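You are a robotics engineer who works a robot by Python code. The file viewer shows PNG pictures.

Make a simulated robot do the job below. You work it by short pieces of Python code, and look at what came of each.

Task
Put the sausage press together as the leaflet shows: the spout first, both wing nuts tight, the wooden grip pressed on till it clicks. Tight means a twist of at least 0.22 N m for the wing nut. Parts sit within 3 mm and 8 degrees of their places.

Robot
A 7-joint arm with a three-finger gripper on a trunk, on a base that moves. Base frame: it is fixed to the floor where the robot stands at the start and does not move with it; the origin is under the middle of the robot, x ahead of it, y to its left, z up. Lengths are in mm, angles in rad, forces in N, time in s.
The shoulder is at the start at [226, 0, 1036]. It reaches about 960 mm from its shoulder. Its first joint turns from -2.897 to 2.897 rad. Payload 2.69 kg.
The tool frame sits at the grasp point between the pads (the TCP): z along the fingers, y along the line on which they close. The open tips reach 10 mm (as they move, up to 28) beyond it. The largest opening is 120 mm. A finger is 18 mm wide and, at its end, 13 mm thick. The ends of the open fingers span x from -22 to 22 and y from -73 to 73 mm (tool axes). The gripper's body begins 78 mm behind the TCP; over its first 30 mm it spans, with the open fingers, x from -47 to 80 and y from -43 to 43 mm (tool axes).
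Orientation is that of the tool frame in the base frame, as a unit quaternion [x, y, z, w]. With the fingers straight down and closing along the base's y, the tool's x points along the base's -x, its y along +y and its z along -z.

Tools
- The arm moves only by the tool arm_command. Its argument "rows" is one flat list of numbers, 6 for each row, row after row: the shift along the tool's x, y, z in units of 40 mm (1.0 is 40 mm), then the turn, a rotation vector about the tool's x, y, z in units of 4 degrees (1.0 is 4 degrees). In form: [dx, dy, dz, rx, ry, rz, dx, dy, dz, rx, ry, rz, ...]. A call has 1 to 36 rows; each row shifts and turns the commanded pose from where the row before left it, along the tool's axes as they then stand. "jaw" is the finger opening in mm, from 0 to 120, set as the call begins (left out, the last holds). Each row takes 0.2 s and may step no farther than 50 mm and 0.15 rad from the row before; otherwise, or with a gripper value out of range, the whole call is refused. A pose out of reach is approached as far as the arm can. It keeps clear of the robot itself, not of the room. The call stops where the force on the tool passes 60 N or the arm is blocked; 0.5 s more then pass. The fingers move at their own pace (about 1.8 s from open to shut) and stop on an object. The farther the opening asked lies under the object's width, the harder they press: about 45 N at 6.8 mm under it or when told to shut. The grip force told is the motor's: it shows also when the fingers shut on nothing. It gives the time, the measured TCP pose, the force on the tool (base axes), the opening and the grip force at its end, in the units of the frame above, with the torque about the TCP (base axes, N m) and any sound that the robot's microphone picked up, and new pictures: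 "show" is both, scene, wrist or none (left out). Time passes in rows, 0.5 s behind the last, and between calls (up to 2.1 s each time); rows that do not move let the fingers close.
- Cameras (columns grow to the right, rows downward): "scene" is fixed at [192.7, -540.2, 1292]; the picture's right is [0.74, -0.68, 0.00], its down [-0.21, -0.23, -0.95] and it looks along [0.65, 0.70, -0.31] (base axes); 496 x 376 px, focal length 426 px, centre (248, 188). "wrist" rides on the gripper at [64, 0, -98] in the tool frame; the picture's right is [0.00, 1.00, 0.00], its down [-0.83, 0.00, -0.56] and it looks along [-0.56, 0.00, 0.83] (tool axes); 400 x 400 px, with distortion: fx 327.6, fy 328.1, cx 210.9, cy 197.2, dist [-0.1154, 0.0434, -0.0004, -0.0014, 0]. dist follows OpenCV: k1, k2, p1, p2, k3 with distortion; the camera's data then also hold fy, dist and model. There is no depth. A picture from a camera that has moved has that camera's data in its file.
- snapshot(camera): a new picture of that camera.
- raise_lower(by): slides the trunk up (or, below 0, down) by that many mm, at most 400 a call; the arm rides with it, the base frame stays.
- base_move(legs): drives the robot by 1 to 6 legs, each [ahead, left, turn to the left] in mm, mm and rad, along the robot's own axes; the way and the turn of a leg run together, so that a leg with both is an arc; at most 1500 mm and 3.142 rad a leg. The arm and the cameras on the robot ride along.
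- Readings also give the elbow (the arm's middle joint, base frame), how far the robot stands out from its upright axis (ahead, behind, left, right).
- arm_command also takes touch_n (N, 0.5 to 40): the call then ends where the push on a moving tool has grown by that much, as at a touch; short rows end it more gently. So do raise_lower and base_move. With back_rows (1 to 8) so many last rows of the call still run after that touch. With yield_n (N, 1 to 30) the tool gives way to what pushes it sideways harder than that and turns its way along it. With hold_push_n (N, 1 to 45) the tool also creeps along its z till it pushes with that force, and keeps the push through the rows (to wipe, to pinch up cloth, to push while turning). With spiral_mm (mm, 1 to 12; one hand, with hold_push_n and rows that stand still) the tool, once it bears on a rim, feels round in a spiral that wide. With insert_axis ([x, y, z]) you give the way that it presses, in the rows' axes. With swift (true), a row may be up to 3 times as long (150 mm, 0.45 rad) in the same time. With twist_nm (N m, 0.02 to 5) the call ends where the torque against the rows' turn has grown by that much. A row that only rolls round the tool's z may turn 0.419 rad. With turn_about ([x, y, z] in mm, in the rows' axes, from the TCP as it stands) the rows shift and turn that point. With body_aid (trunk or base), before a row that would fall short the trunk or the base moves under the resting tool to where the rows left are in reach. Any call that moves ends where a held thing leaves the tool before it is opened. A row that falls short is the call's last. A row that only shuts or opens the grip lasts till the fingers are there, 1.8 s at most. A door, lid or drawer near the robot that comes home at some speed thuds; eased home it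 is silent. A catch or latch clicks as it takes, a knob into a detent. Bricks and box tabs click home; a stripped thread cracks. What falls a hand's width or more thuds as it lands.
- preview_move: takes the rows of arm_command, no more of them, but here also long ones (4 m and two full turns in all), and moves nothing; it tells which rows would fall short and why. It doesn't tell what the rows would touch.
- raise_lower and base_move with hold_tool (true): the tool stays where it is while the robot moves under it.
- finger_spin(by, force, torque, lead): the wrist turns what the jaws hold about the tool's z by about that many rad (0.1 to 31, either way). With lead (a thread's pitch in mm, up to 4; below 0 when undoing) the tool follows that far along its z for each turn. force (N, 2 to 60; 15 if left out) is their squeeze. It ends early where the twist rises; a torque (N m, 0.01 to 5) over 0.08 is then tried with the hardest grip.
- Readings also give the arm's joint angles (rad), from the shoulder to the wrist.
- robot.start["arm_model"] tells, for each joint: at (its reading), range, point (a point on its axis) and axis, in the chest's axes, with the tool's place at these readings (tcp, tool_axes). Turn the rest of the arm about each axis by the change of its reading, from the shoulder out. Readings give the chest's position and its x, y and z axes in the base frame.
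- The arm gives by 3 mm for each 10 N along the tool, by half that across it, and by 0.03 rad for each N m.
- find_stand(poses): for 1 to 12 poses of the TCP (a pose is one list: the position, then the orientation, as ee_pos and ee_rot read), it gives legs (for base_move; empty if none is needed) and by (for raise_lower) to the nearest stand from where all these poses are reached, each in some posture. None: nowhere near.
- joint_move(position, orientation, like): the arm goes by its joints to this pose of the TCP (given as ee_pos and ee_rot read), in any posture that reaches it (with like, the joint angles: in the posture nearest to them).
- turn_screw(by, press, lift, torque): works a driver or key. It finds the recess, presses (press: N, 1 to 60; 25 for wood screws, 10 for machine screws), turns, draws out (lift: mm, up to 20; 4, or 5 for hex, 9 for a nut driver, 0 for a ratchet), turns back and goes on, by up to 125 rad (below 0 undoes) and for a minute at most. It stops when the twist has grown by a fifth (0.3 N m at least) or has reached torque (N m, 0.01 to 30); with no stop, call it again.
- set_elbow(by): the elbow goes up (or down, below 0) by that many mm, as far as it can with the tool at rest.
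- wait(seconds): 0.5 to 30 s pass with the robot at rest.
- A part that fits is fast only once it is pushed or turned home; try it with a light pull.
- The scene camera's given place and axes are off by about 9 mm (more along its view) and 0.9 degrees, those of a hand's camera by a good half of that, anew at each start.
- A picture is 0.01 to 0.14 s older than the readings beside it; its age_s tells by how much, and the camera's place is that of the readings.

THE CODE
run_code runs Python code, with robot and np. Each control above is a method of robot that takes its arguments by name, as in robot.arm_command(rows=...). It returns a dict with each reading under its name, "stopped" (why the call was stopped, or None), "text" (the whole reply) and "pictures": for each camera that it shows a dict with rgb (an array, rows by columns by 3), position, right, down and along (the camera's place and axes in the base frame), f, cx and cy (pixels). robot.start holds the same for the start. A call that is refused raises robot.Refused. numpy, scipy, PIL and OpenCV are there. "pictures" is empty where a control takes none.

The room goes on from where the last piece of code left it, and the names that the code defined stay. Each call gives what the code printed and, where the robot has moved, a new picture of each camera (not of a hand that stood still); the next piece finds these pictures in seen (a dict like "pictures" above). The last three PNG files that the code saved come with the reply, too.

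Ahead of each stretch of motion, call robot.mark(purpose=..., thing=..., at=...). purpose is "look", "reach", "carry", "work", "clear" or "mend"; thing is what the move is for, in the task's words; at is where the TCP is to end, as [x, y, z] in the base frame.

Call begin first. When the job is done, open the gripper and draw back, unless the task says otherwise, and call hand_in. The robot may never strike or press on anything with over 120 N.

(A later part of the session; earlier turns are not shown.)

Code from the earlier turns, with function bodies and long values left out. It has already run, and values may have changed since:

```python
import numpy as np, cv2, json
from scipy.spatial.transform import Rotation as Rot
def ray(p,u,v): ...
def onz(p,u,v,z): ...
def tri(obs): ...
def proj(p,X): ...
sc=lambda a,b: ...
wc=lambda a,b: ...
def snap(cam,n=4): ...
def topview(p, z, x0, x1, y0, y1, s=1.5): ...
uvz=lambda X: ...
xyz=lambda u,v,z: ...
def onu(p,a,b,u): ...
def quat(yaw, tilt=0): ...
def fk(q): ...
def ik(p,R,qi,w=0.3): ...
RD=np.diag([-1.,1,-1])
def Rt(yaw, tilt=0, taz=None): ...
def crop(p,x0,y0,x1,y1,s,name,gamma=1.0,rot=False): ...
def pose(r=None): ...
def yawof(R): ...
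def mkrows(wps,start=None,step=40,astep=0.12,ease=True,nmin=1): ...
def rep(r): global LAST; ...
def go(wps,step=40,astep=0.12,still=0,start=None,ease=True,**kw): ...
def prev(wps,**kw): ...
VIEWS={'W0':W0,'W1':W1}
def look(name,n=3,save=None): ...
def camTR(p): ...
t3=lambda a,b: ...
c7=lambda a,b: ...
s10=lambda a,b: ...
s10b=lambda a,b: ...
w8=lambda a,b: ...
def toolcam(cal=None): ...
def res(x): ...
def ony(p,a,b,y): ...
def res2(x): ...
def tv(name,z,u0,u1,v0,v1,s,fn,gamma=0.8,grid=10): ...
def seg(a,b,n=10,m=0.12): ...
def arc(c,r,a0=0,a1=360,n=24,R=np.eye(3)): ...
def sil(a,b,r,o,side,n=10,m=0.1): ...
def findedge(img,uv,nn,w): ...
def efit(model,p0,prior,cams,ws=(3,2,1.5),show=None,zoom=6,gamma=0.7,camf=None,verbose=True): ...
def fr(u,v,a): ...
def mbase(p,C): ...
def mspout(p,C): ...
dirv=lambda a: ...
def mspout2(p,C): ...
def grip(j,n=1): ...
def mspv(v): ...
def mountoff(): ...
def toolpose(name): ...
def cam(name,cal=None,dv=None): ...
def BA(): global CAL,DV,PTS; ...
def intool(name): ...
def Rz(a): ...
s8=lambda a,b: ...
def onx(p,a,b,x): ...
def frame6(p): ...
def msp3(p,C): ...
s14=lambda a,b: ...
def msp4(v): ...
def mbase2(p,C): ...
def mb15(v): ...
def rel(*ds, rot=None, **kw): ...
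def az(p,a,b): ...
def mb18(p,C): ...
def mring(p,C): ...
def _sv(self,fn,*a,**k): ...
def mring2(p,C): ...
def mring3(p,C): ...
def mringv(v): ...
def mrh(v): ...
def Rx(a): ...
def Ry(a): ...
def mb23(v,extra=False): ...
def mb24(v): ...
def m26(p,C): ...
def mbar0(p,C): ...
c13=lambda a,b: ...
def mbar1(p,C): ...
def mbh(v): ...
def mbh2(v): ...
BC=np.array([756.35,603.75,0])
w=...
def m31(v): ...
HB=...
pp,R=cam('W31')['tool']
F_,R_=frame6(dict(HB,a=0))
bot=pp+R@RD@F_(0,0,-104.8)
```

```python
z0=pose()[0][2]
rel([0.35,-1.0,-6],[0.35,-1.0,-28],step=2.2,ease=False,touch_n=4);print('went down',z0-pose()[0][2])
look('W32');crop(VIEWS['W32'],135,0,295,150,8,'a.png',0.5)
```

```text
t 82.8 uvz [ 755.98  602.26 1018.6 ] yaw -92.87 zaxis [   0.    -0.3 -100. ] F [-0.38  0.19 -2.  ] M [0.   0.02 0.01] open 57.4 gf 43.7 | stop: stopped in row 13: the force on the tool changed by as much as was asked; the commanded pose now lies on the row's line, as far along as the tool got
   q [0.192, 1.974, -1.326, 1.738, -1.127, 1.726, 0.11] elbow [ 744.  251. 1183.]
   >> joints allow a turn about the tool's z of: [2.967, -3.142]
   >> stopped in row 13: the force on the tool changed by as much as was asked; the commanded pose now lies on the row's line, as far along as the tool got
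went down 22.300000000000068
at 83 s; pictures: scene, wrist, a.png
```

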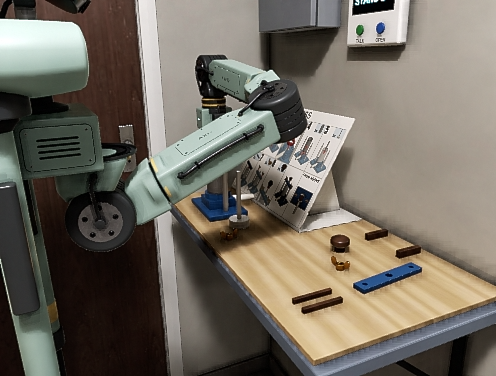

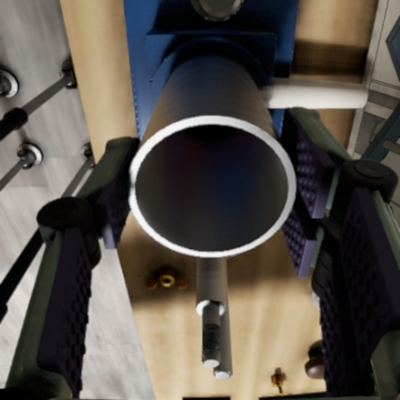

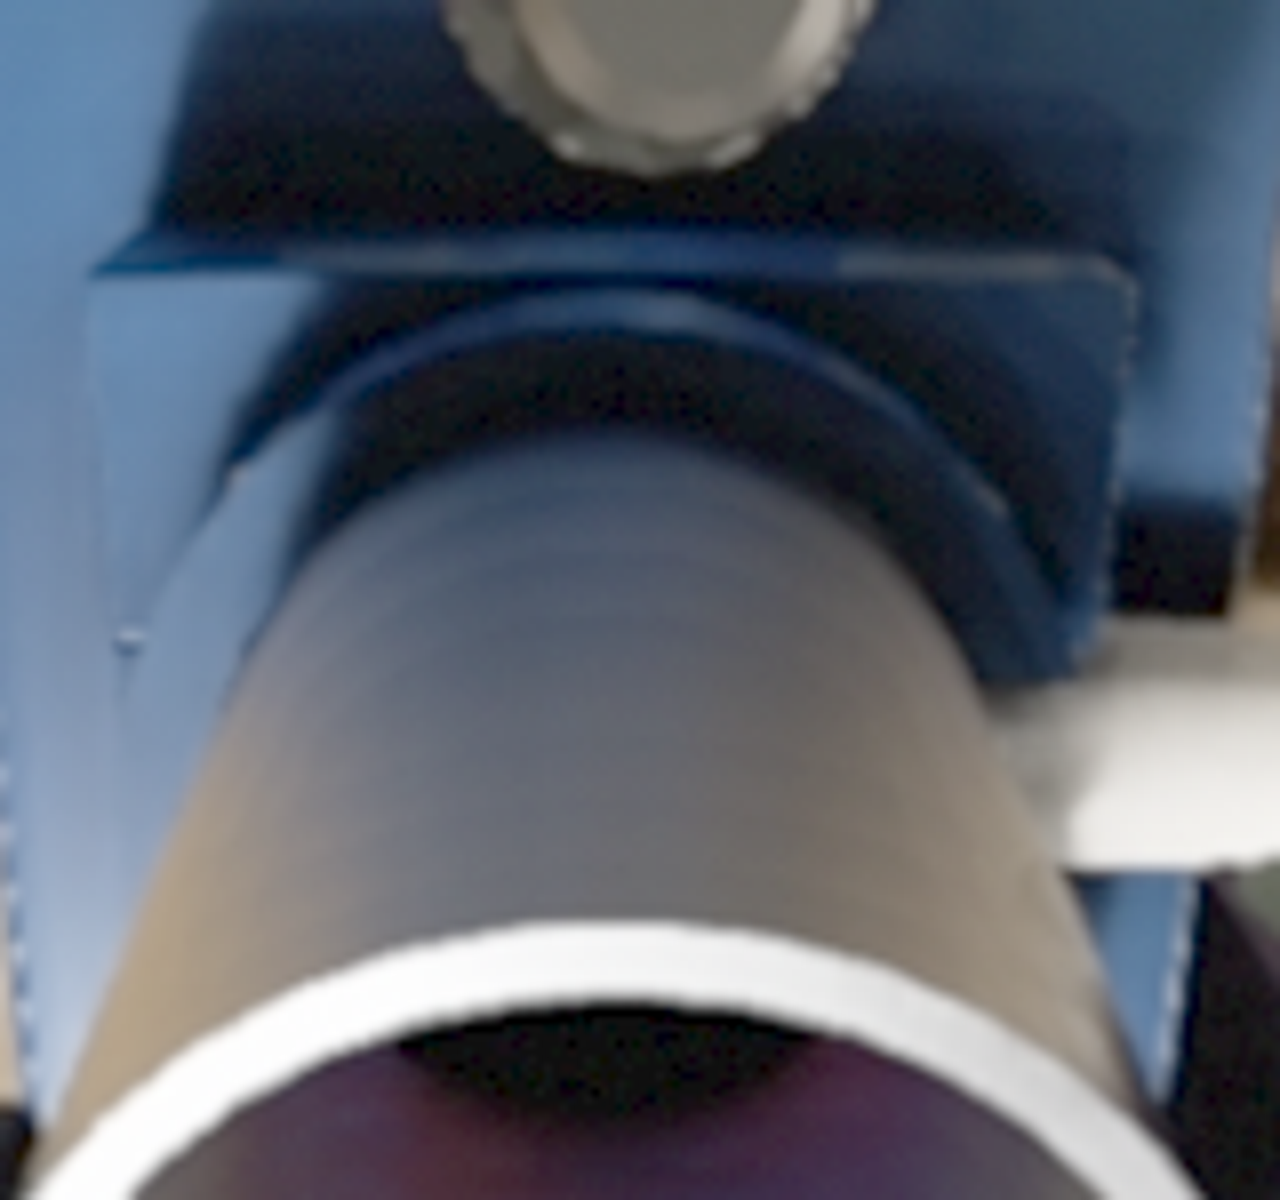

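```python
prev([((758,467,1120),Rt(-93)),((705,540,1160),Rt(-93)),((715,600,1172),Rt(-93)),((756,604,1172),Rt(-93)),((756,604,1180),Rt(-93)),((756,604,1190),Rt(-93))],step=30)
def mpl0(p,C):
    E=[];a=[p['u'],p['v'],p['zd']];b=[p['u'],p['v'],p['zt']]
    for v in ('W2','S0'):
        for s_ in (-1,1): E.append((v,sil([p['u'],p['v'],930],b,p['r'],C[v]['position'],s_,10)))
    E+=[('W2',arc(a,p['rd'],50,120,8)),('W2',arc(a,p['rd'],-120,-30,10)),('W23',arc(a,p['rd'],-120,-75,6)),('W23',arc(a,p['rd'],130,210,10)),('W14',arc(a,p['rd'],120,190,10)),('W2',arc(b,p['r']-0.5,-70,90,8)),('S0',arc([p['u'],p['v'],872],p['rd'],200,300,10))]
    return E
PL=efit(mpl0,dict(u=758,v=467.6,zd=891,zt=1013.6,r=5.5,rd=25.5),{},{v:cam(v) for v in ('W2','S0','W23','W14')},ws=(4,3,2),show='b.png')
```

```text
would fall short: row 14 (row 14: joint 2, 6 at its end (1 is at the shoulder); short by 8.0 mm and 0.0 rad; no clear posture reaches the last pose from here; it does with the base 100.0 mm ahead and 0.0 to the left; it does with the tool turned by [0.244, 0.105, 0.0] rad about the base axes; with body_aid the robot looks for a place from which the rows are in reach)
u=757.62(0.11) v=467.59(0.06) zd=892.31(0.31) zt=1015.37(0.42) r=5.74(0.07) rd=25.68(0.10) | rms px 0.48
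at 83 s; pictures: scene, wrist, b.png
```

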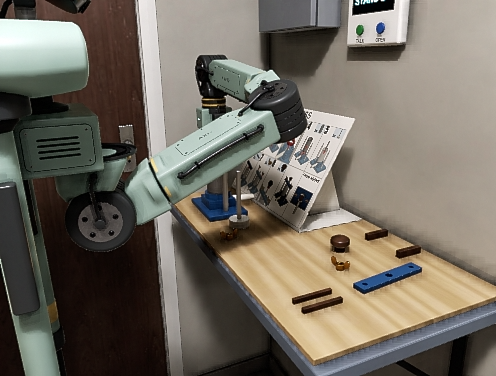

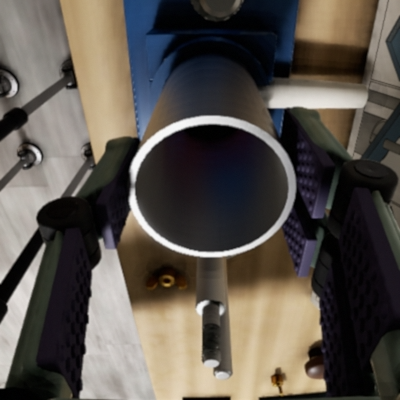

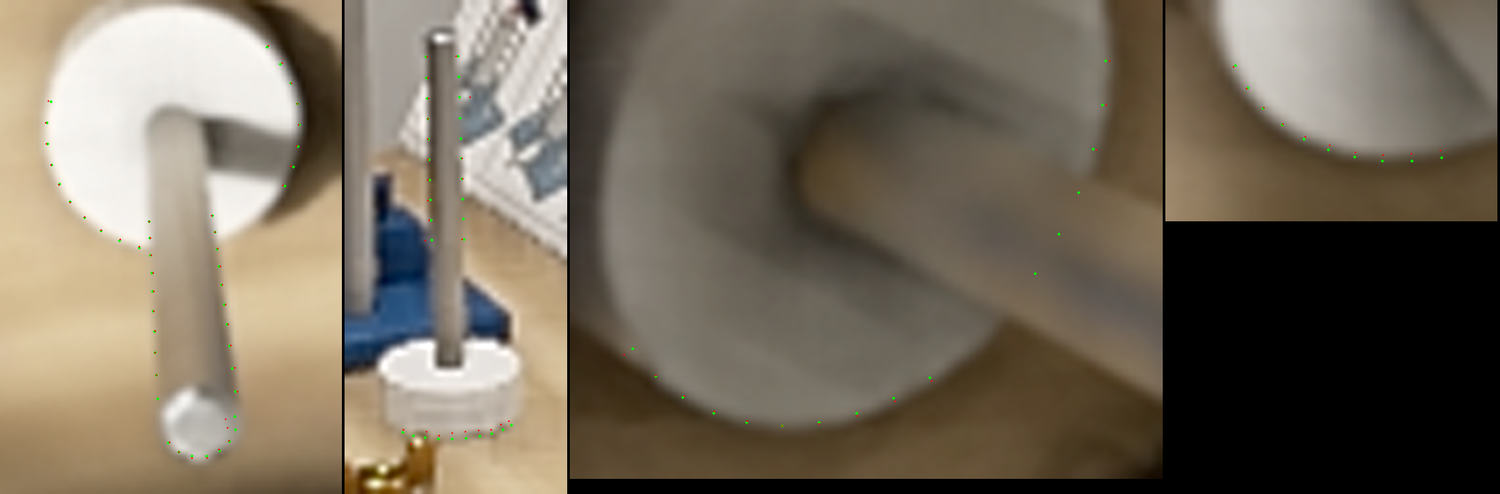

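```python
robot.mark(purpose='clear',thing='barrel',at=list(xyz(756,603,1075)))
rep(robot.arm_command(rows=[0,0,0.8/40,0,0,0]+[0]*6*2,jaw=70))
p,R=pose()
go([((756,603,1078),Rt(-93))],step=25);look('W33',save='a.png')
robot.mark(purpose='reach',thing='plunger',at=list(xyz(PL['u'],PL['v'],1009)))
go([((756.5,560,1090),Rt(-93)),((757.5,490,1088),Rt(-93)),((PL['u'],PL['v'],1075),Rt(-93)),((PL['u'],PL['v'],1052),Rt(-93))],step=30,jaw=32);look('W34',save='b.png')
```

```text
t 84.0 uvz [ 755.58  602.87 1017.2 ] yaw -92.87 zaxis [   0.    -0.3 -100. ] F [-0.18  0.57  0.3 ] M [-0.01 -0.04 -0.01] open 70.4 gf 0.1 | stop: None
   q [0.19, 1.972, -1.328, 1.74, -1.129, 1.726, 0.11] elbow [ 745.  248. 1184.]
   >> mean force: [0.26, -0.08, -0.17]
   >> joints allow a turn about the tool's z of: [2.967, -3.142]
t 85.2 uvz [ 756.75  603.46 1079.1 ] yaw -92.87 zaxis [  -0.1   -0.2 -100. ] F [0.54 0.28 0.4 ] M [ 0.   -0.01 -0.02] open 70.4 gf 0.0 | stop: None
   q [0.168, 2.049, -1.264, 1.62, -1.061, 1.82, 0.07] elbow [ 735.  258. 1208.]
   >> joints allow a turn about the tool's z of: [2.967, -3.142]
t 87.0 uvz [ 757.2   467.17 1051.3 ] yaw -93.38 zaxis [  -0.5    0.6 -100. ] F [-0.16 -0.16  0.3 ] M [0.   0.03 0.01] open 31.8 gf 0.1 | stop: None
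   q [0.574, 1.93, -1.11, 1.946, -1.045, 1.826, 0.014] elbow [ 712.  127. 1175.]
   >> joints allow a turn about the tool's z of: [3.142, -2.967]
at 87 s; pictures: scene, wrist, a.png, b.png
```

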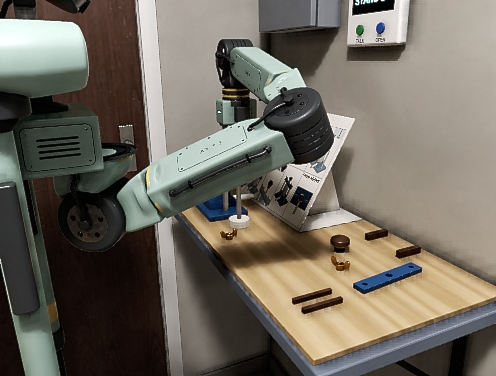

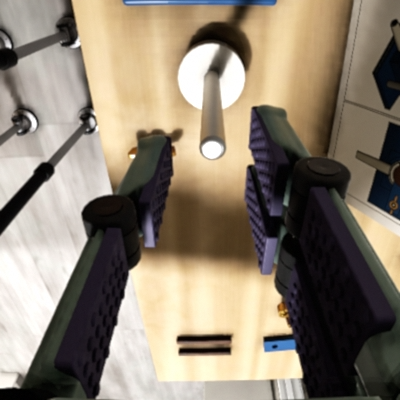

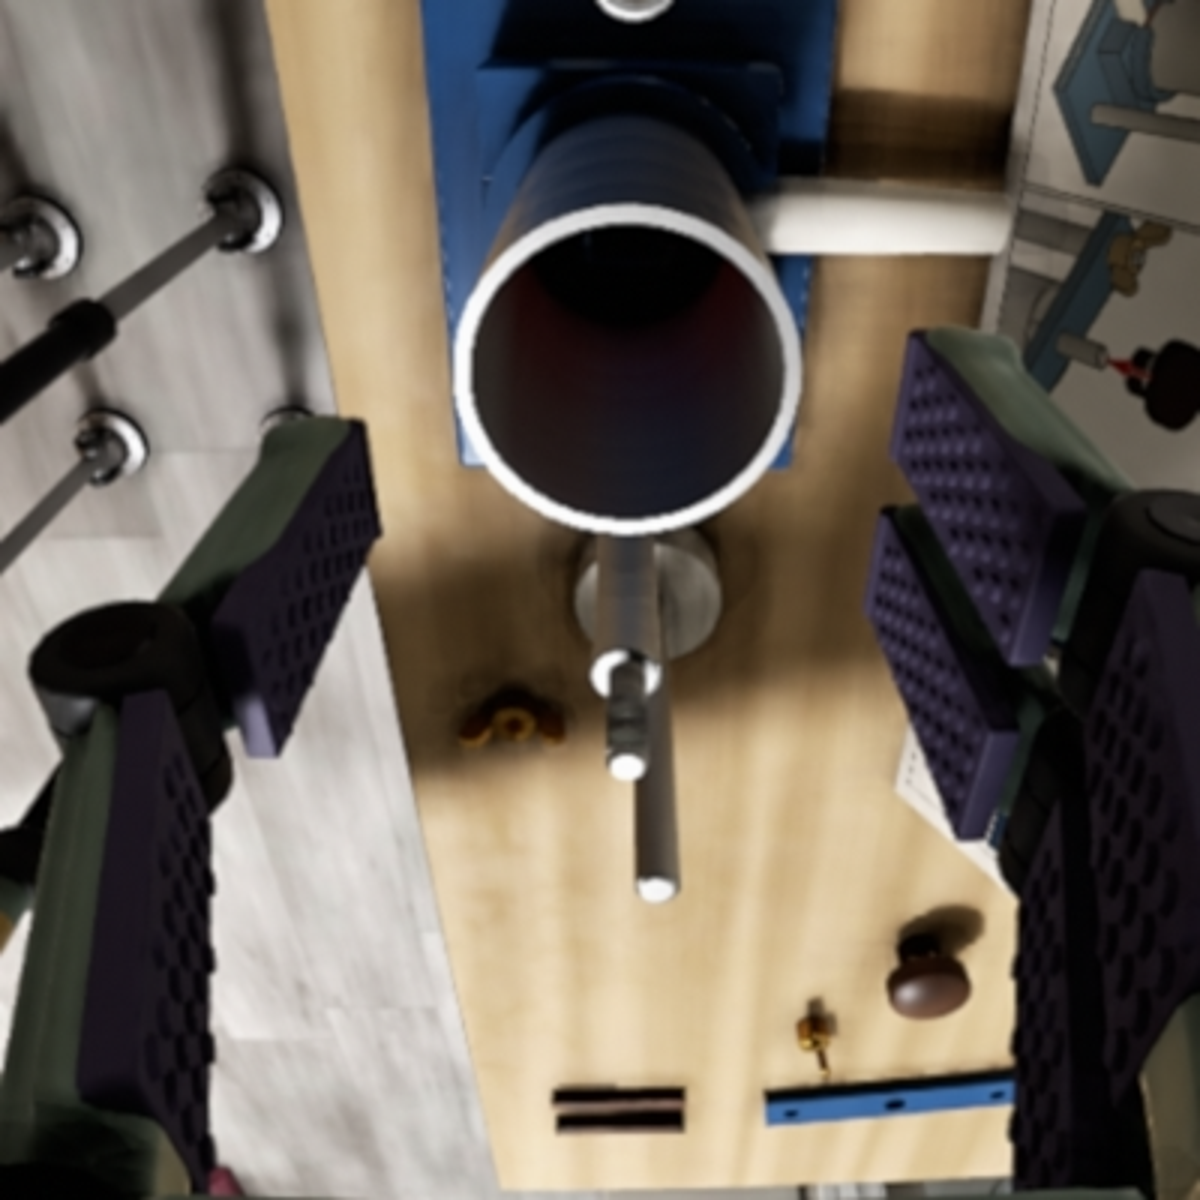

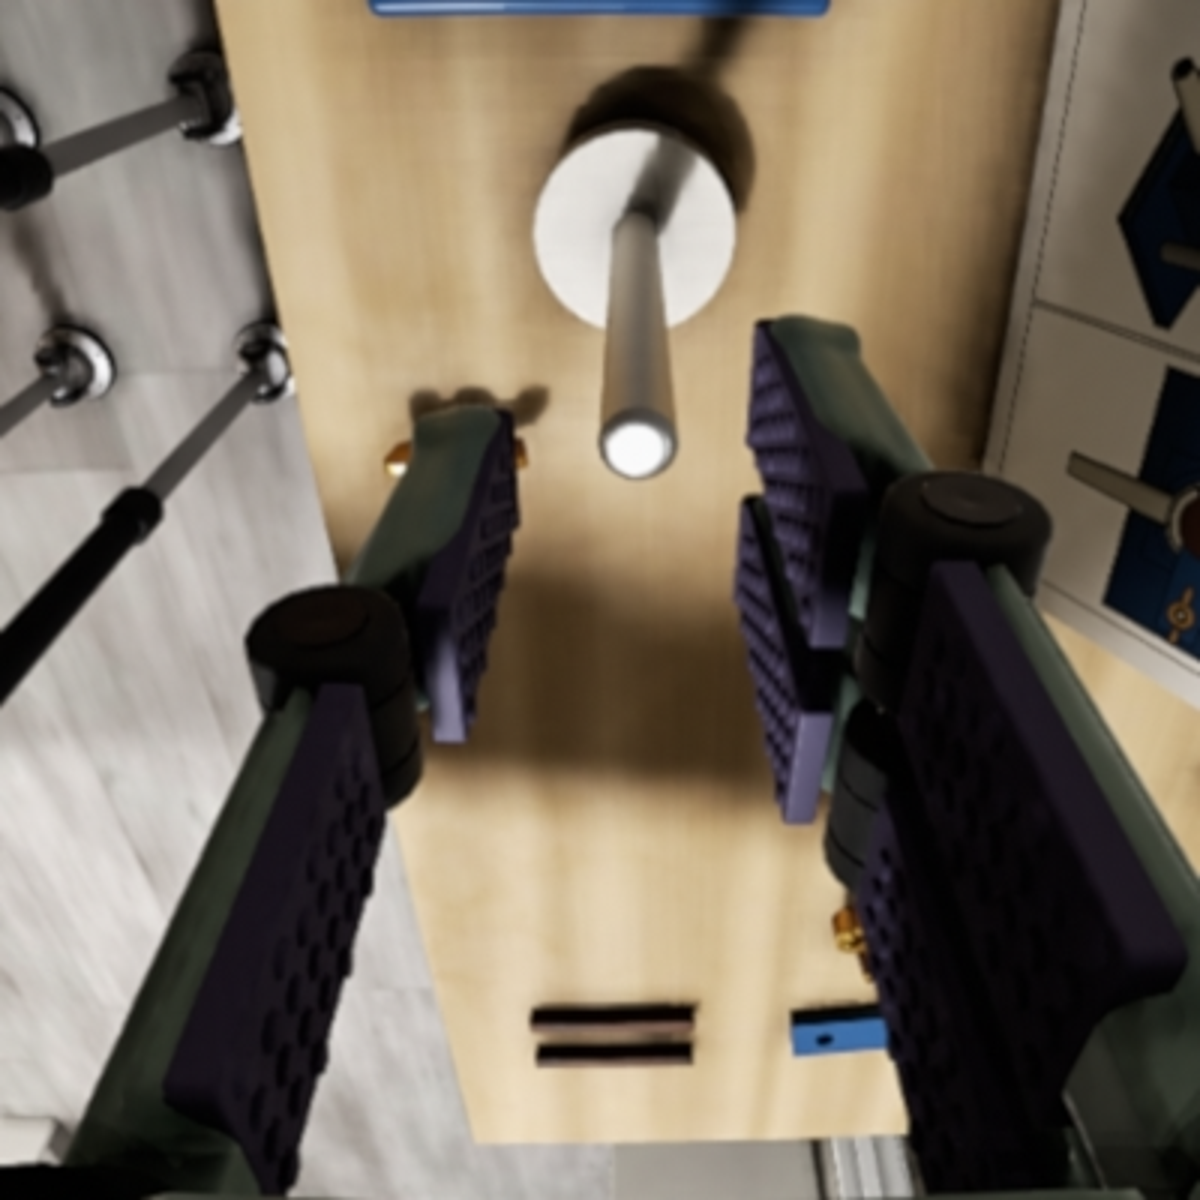

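```python
def m33(p,C):
    v='W33';b=[p['u'],p['v'],p['z']]
    return [(v,arc(b,28.9,0,360,30)),(v,arc(b,26.2,0,360,30))]
BT=efit(m33,dict(u=756,v=603.5,z=1022),{'z':2},{'W33':cam('W33')},ws=(4,2,1.5))
def mplv(v):
    def m(p,C):
        F,R=frame6(dict(p,a=0));o=C[v]['position'];H=p['H']
        return [(v,arc(F(0,0,-H),25.7,*AA[0],14,R)),(v,arc(F(0,0,-H),25.7,*AA[1],14,R)),(v,sil(F(0,0,-110),F(0,0,-38),p['r'],o,1)),(v,sil(F(0,0,-110),F(0,0,-38),p['r'],o,-1)),(v,arc(F(0,0,-1.2),p['r'],*AA[2],10,R))]
    return m
AA=[(-55,45),(125,235),(-170,-10)]
o=efit(mplv('W34'),dict(u=757.6,v=467.6,z=1015,H=123,r=5.75,pitch=0,roll=0),{'z':1,'H':1,'pitch':0.1,'roll':0.1},{'W34':cam('W34')},ws=(4,3,2),show='b.png')
pp,R=cam('W34')['tool'];print(pp,R[:,2]*1000)
d=np.array([o['u'],o['v'],0])-R@[0,1,0]-pp*[1,1,0];d[2]=0;print(d)
rel(d+[0,0,-12],d+[0,0,1009.3-pp[2]],step=14,rot=Rot.from_rotvec([-0.003,-0.003,0.004]).as_matrix(),jaw=24)
look('W35',save='a.png')
AA=[(35,135),(225,325),(-80,80)]
HP=efit(mplv('W35'),dict(u=0,v=1,z=6,H=123,r=5.75,pitch=0,roll=0),{'z':1.5,'H':1,'pitch':1,'roll':1},{'W35':intool('W35')},ws=(6,3,2),show='c.png')
```

```text
u=756.38(0.04) v=604.19(0.06) z=1021.68(0.16) | rms px 0.30
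u=757.84(0.10) v=467.21(0.23) z=1014.89(0.49) H=122.97(0.50) r=5.79(0.05) pitch=0.11(0.06) roll=-0.00(0.09) | rms px 0.40
[ 756.84  467.23 1050.99] [  -5.67    5.96 -999.97]
[-0.    0.04  0.  ]
t 88.3 uvz [ 756.    467.95 1009.2 ] yaw -92.87 zaxis [   0.4    0.2 -100. ] F [-0.36 -0.53 -1.1 ] M [ 0.02 -0.03  0.01] open 23.9 gf 0.1 | stop: None
   q [0.585, 1.883, -1.173, 2.025, -1.11, 1.766, 0.026] elbow [ 716.  116. 1157.]
   >> joints allow a turn about the tool's z of: [3.142, -3.142]
u=0.73(0.65) v=1.36(0.08) z=5.89(0.84) H=123.57(0.91) r=5.89(0.05) pitch=0.05(0.30) roll=-0.23(0.05) | rms px 0.43
at 88 s; pictures: scene, wrist, b.png, a.png, c.png
```

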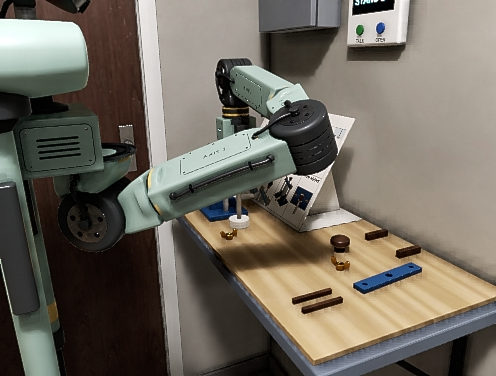

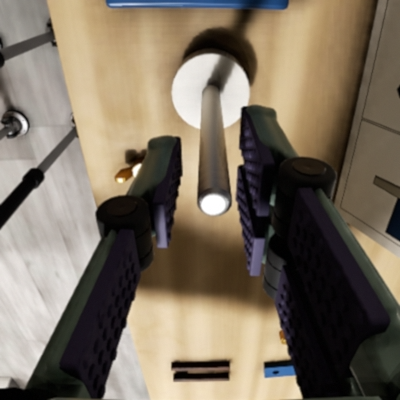

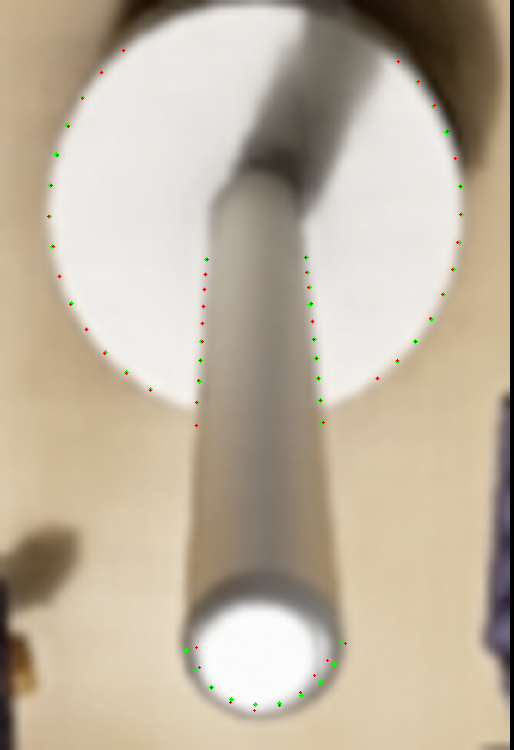

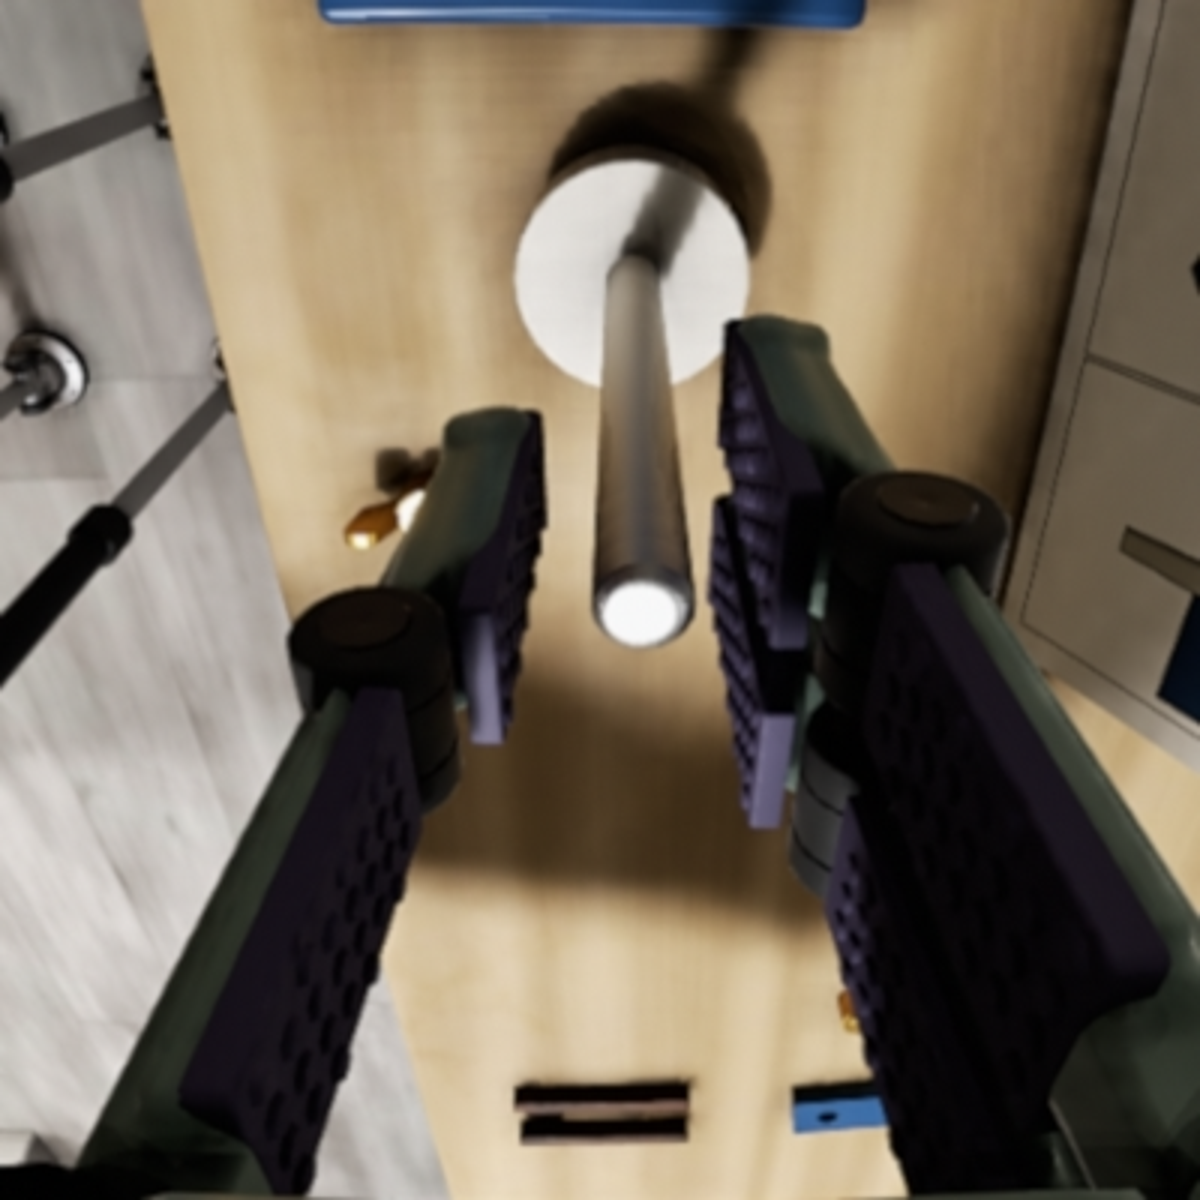

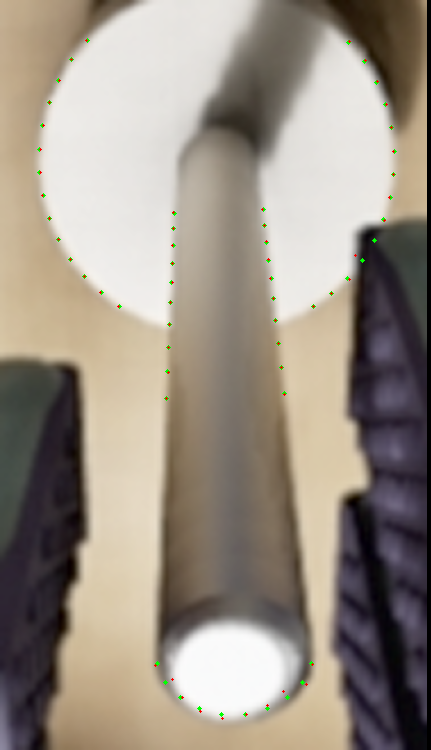

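```python
grip(5);look('W36')
robot.mark(purpose='carry',thing='plunger',at=list(xyz(756,604,1054)))
rel([0,0,10],[-2,0,35],step=10,still=2);look('W37',save='a.png')
def mplh(v):
    def m(p,C):
        F,R=frame6(dict(p,a=0));o=C[v]['position'];H=123.2
        return [(v,arc(F(0,0,-H),25.7,85,140,10,R)),(v,arc(F(0,0,-H),25.7,220,315,14,R)),(v,arc(F(0,0,-H),25.7,160,200,6,R)),(v,sil(F(0,0,-115),F(0,0,-55),p['r'],o,1)),(v,sil(F(0,0,-115),F(0,0,-55),p['r'],o,-1)),(v,arc(F(0,0,0),p['rt'],0,360,16,R))]
    return m
for v in ('W35','W36','W37'):
    HP=efit(mplh(v),dict(u=0.3,v=1,z=5.9,r=5.9,rt=4.6,pitch=0,roll=0),{'z':0.5,'pitch':2,'roll':2,'rt':0.3},{v:intool(v)},ws=(6,3,2),show='c.png')
```

```text
t 90.1 uvz [ 756.07  467.76 1009.1 ] yaw -92.87 zaxis [   0.2    0.3 -100. ] F [-0.26 -0.5  -0.3 ] M [0.02 0.02 0.  ] open 10.4 gf 27.7 | stop: None
   q [0.585, 1.883, -1.173, 2.025, -1.11, 1.768, 0.024] elbow [ 716.  116. 1157.]
   >> mean force: [-0.04, -0.12, 0.23]
   >> joints allow a turn about the tool's z of: [3.142, -3.142]
t 91.6 uvz [ 754.73  467.02 1044.  ] yaw -92.87 zaxis [   0.2    0.3 -100. ] F [ 0.1   0.66 -2.  ] M [0.03 0.02 0.04] open 10.4 gf 27.5 | stop: None
   q [0.578, 1.927, -1.117, 1.967, -1.054, 1.815, 0.014] elbow [ 711.  122. 1176.]
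   >> mean force: [0.18, -0.03, -1.38]
   >> joints allow a turn about the tool's z of: [3.142, -2.967]
u=1.71(0.24) v=1.11(0.06) z=5.74(0.34) r=5.92(0.04) rt=4.42(0.05) pitch=0.52(0.09) roll=-0.10(0.04) | rms px 0.36
u=1.71(0.24) v=0.60(0.07) z=6.00(0.33) r=5.95(0.06) rt=4.40(0.06) pitch=0.44(0.09) roll=0.06(0.04) | rms px 0.50
u=2.37(0.29) v=0.67(0.08) z=5.27(0.39) r=5.98(0.06) rt=4.54(0.07) pitch=0.59(0.11) roll=0.01(0.05) | rms px 0.52
at 92 s; pictures: scene, wrist, a.png, c.png
```

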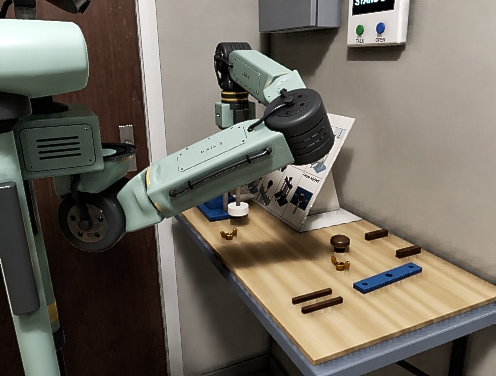

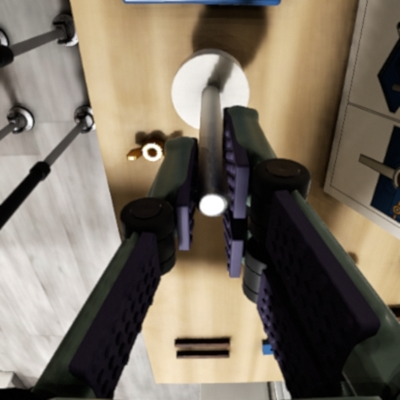

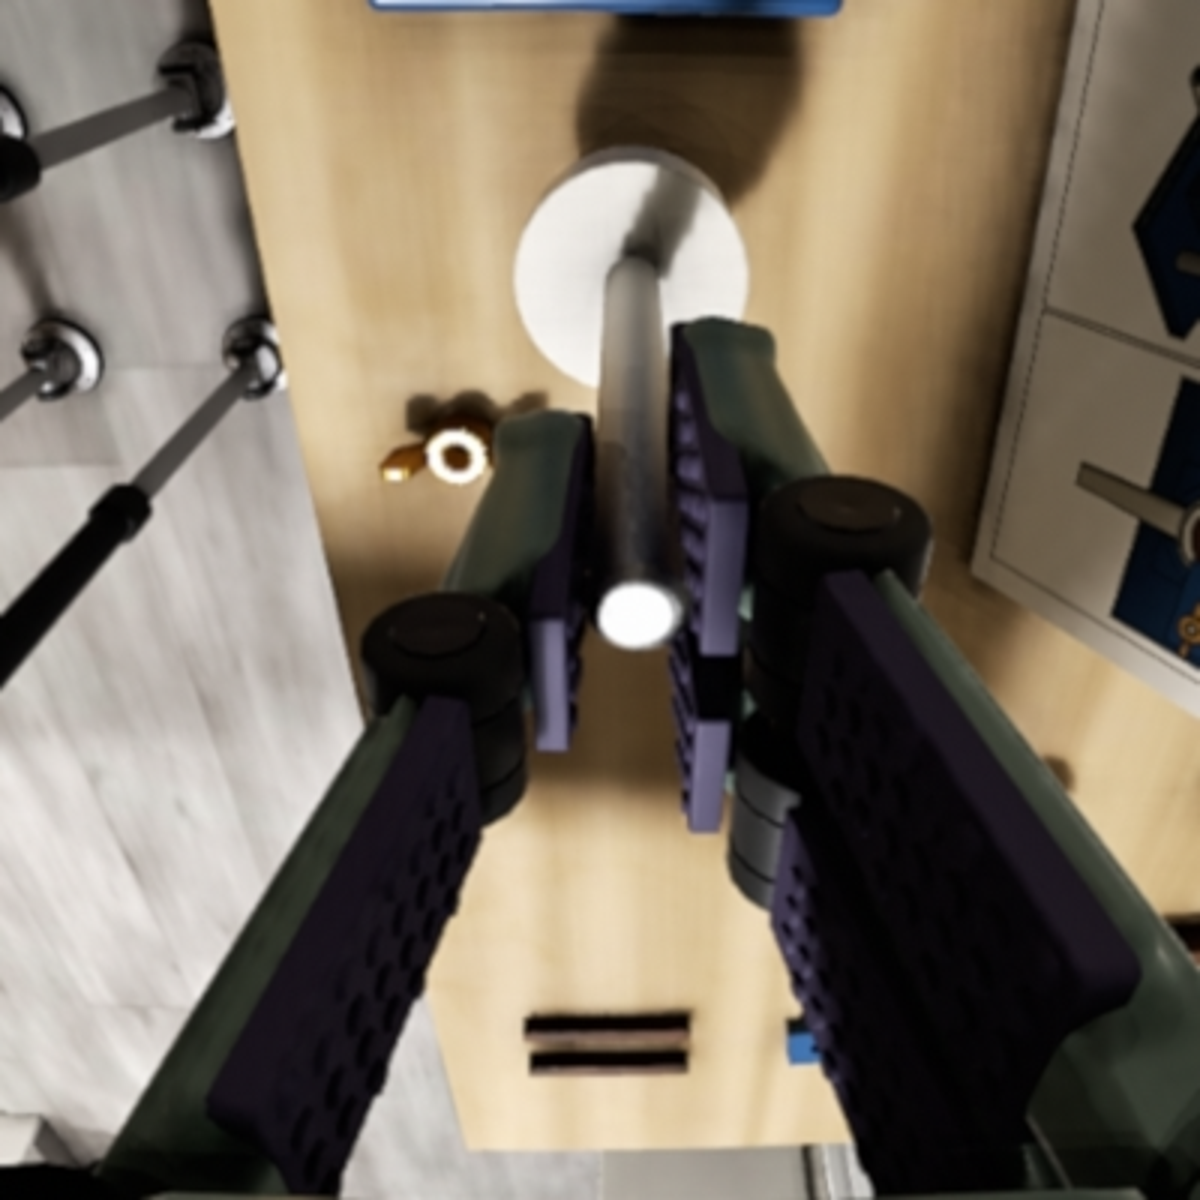

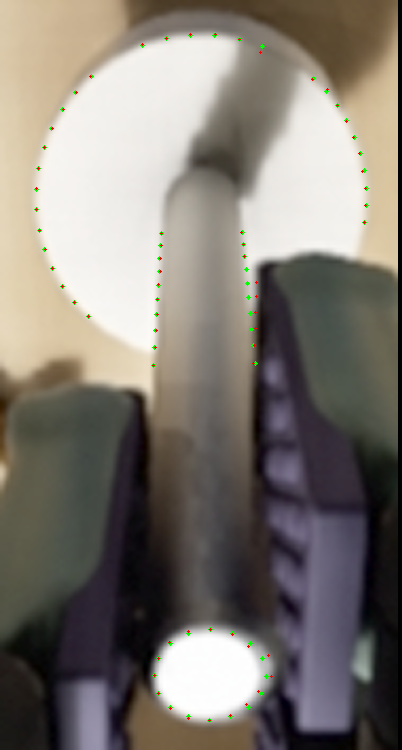

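```python
discT=np.array([0.9,0.7,0]);PP=np.array([756.35,603.9,0])-Rz(-93)@discT;print(PP)
w=[((738,472,1110),Rt(-93)),((706,512,1155),Rt(-93)),((702,560,1169),Rt(-93)),((720,598,1169),Rt(-93)),(PP+[0,0,1167],Rt(-93))]
prev(w,step=25)
go(w,step=25,still=1);look('W38',save='a.png');VIEWS['S5']=snap('scene',4);crop(VIEWS['S5'],175,100,265,225,9,'b.png',0.7)
```

```text
[755.7  604.84   0.  ]
every row is in reach
t 94.7 uvz [ 755.76  604.92 1166.7 ] yaw -93.13 zaxis [  -0.2   -0.3 -100. ] F [-1.04 -0.02 -2.  ] M [-0.01  0.02 -0.03] open 10.4 gf 28.2 | stop: None
   q [0.089, 2.15, -1.203, 1.391, -1.014, 1.979, 0.014] elbow [ 709.  284. 1243.]
   >> joints allow a turn about the tool's z of: [2.967, -2.967]
at 95 s; pictures: scene, wrist, a.png, b.png
```

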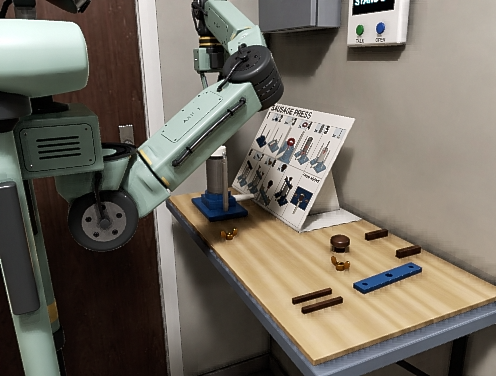

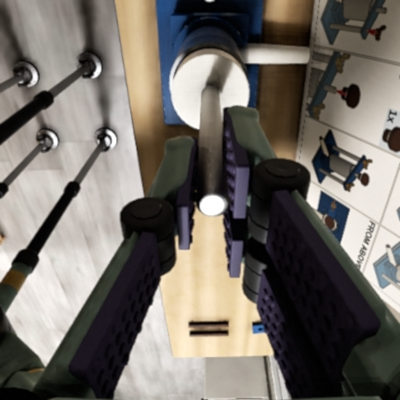

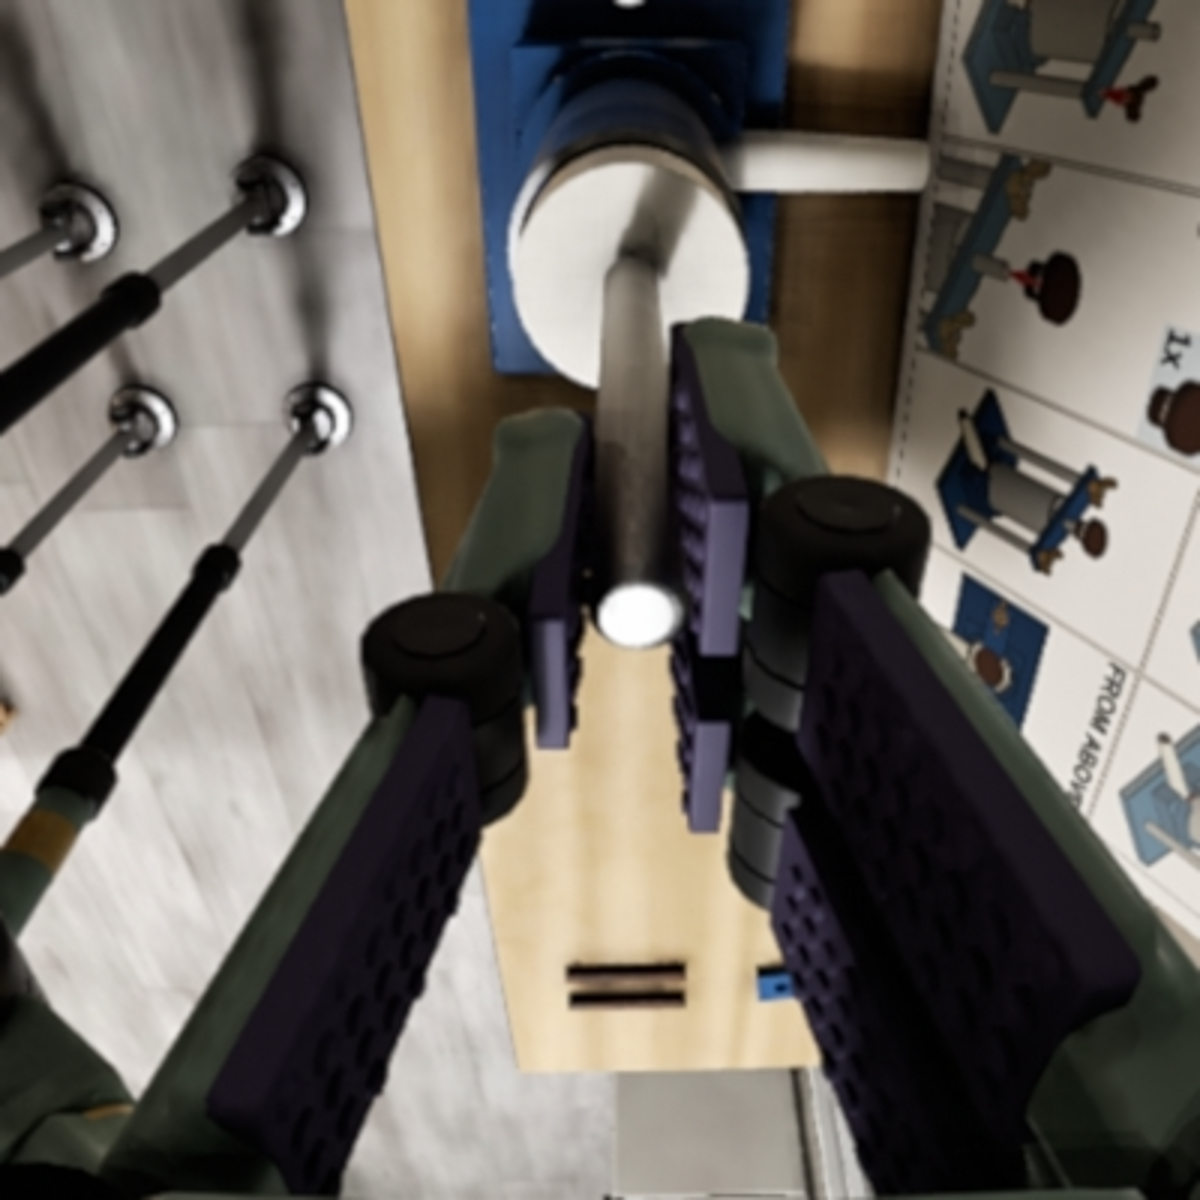

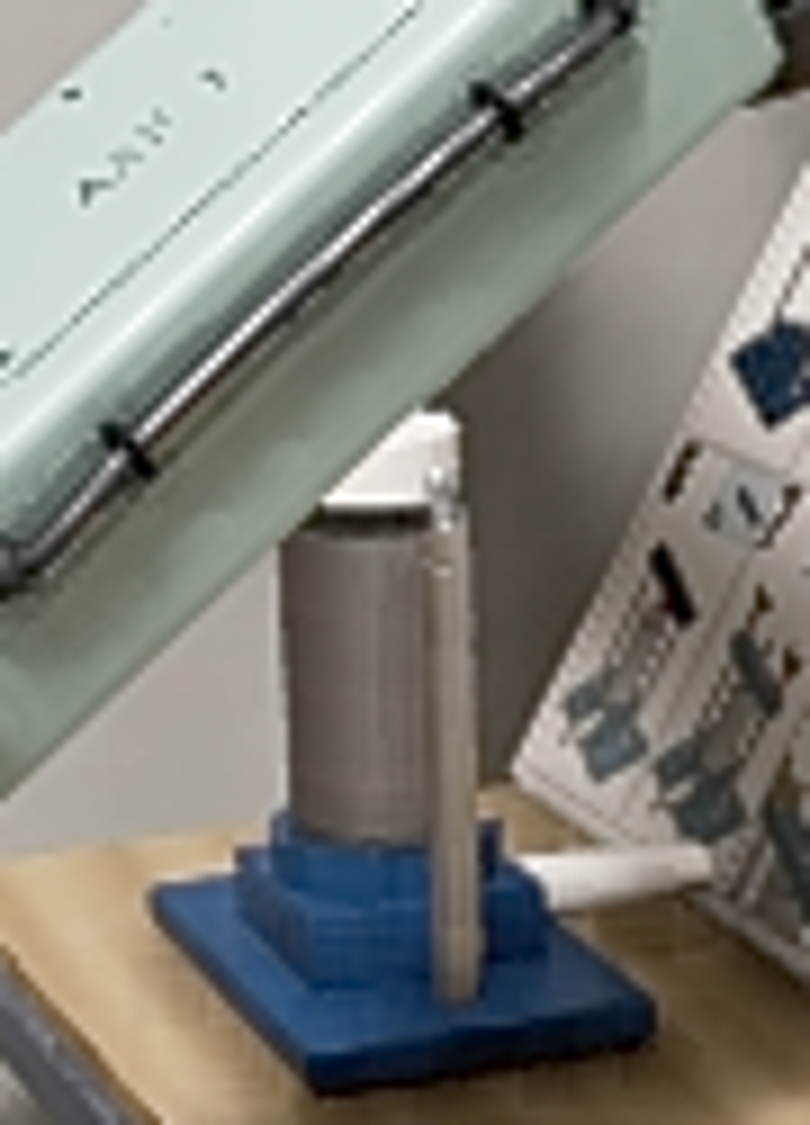

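```python
crop(VIEWS['W38'],160,25,262,130,11,'a.png',0.8)
def m38(v):
    def m(p,C):
        b=[p['u'],p['v'],p['z']];c=[p['u']+p['du'],p['v']+p['dv'],p['zd']]
        return [(v,arc(b,28.95,140,178,10)),(v,arc(b,28.95,15,100,14)),(v,arc(b,26.2,125,150,6)),(v,arc(c,25.7,185,235,10)),(v,arc(c,25.7,-25,10,8)),(v,arc(c,25.7,75,110,8))]
    return m
o=efit(m38('W38'),dict(u=756.3,v=604,z=1021.7,du=0,dv=0,zd=1049),{'z':0.3,'zd':0.5},{'W38':cam('W38')},ws=(2.5,2,1.5),show='b.png')
pp,R=cam('W38')['tool'];print(pp,R[:,2]*1000)
```

```text
u=755.52(0.07) v=603.79(0.09) z=1021.72(0.29) du=0.83(0.09) dv=0.33(0.14) zd=1049.30(0.32) | rms px 0.23
[ 756.14  605.54 1166.24] [  -2.41   -3.02 -999.99]
at 95 s; pictures: a.png, b.png
```

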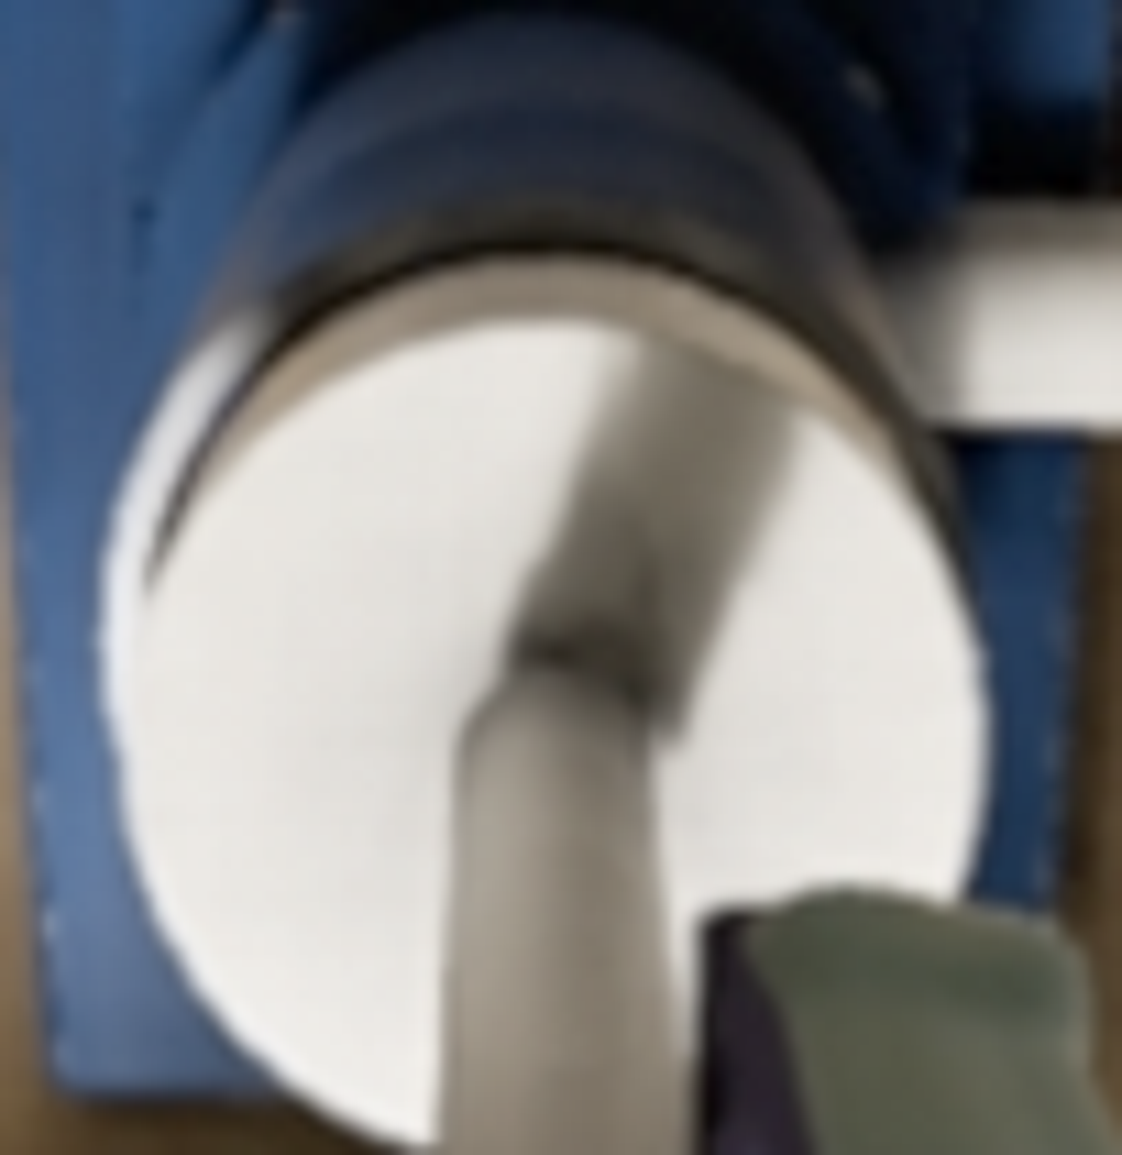

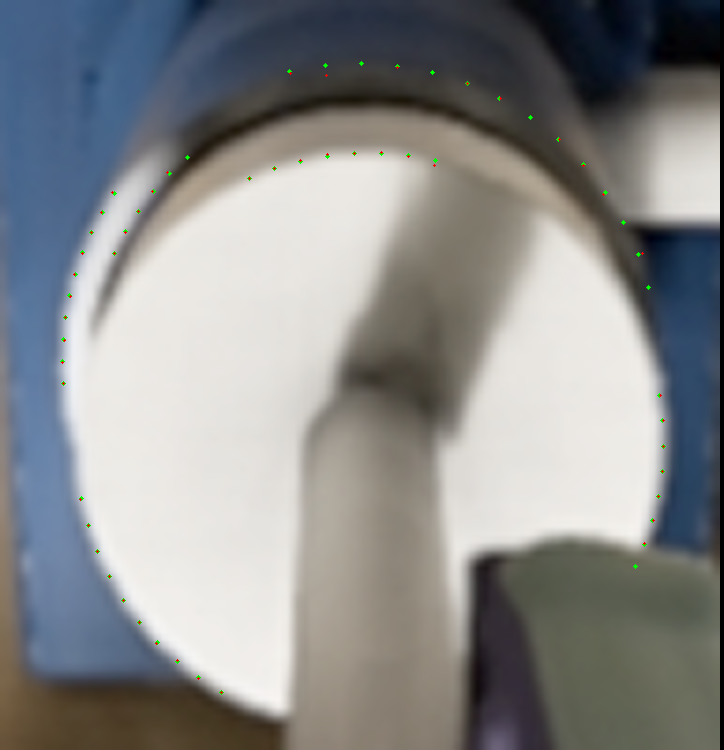

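```python
z0=pose()[0][2]
p,R=pose()
rows=mkrows([(p+[-0.7,-0.3,-3],R),(p+[-0.7,-0.3,-15],R)],step=2,ease=False)+mkrows([(p+[-0.7,-0.3,-103],R)],start=(p+[-0.7,-0.3,-15],R),step=5,ease=False)+mkrows([(p+[-0.7,-0.3,-116],R)],start=(p+[-0.7,-0.3,-103],R),step=2,ease=False)
print(len(rows)//6)
rep(robot.arm_command(rows=rows,touch_n=4));print('went down',z0-pose()[0][2])
look('W39',save='a.png')
```

```text
33
t 101.8 uvz [ 755.28  604.46 1053.9 ] yaw -93.13 zaxis [  -0.1   -0.2 -100. ] F [0.45 0.25 0.5 ] M [-0.   -0.03  0.01] open 10.4 gf 27.5 | stop: stopped in row 33: the force on the tool changed by as much as was asked; the commanded pose now lies on the row's line, as far along as the tool got
   q [0.171, 2.007, -1.281, 1.67, -1.096, 1.792, 0.101] elbow [ 741.  258. 1198.]
   >> joints allow a turn about the tool's z of: [2.967, -3.142]
   >> stopped in row 33: the force on the tool changed by as much as was asked; the commanded pose now lies on the row's line, as far along as the tool got
went down 112.79999999999995
at 102 s; pictures: scene, wrist, a.png
```

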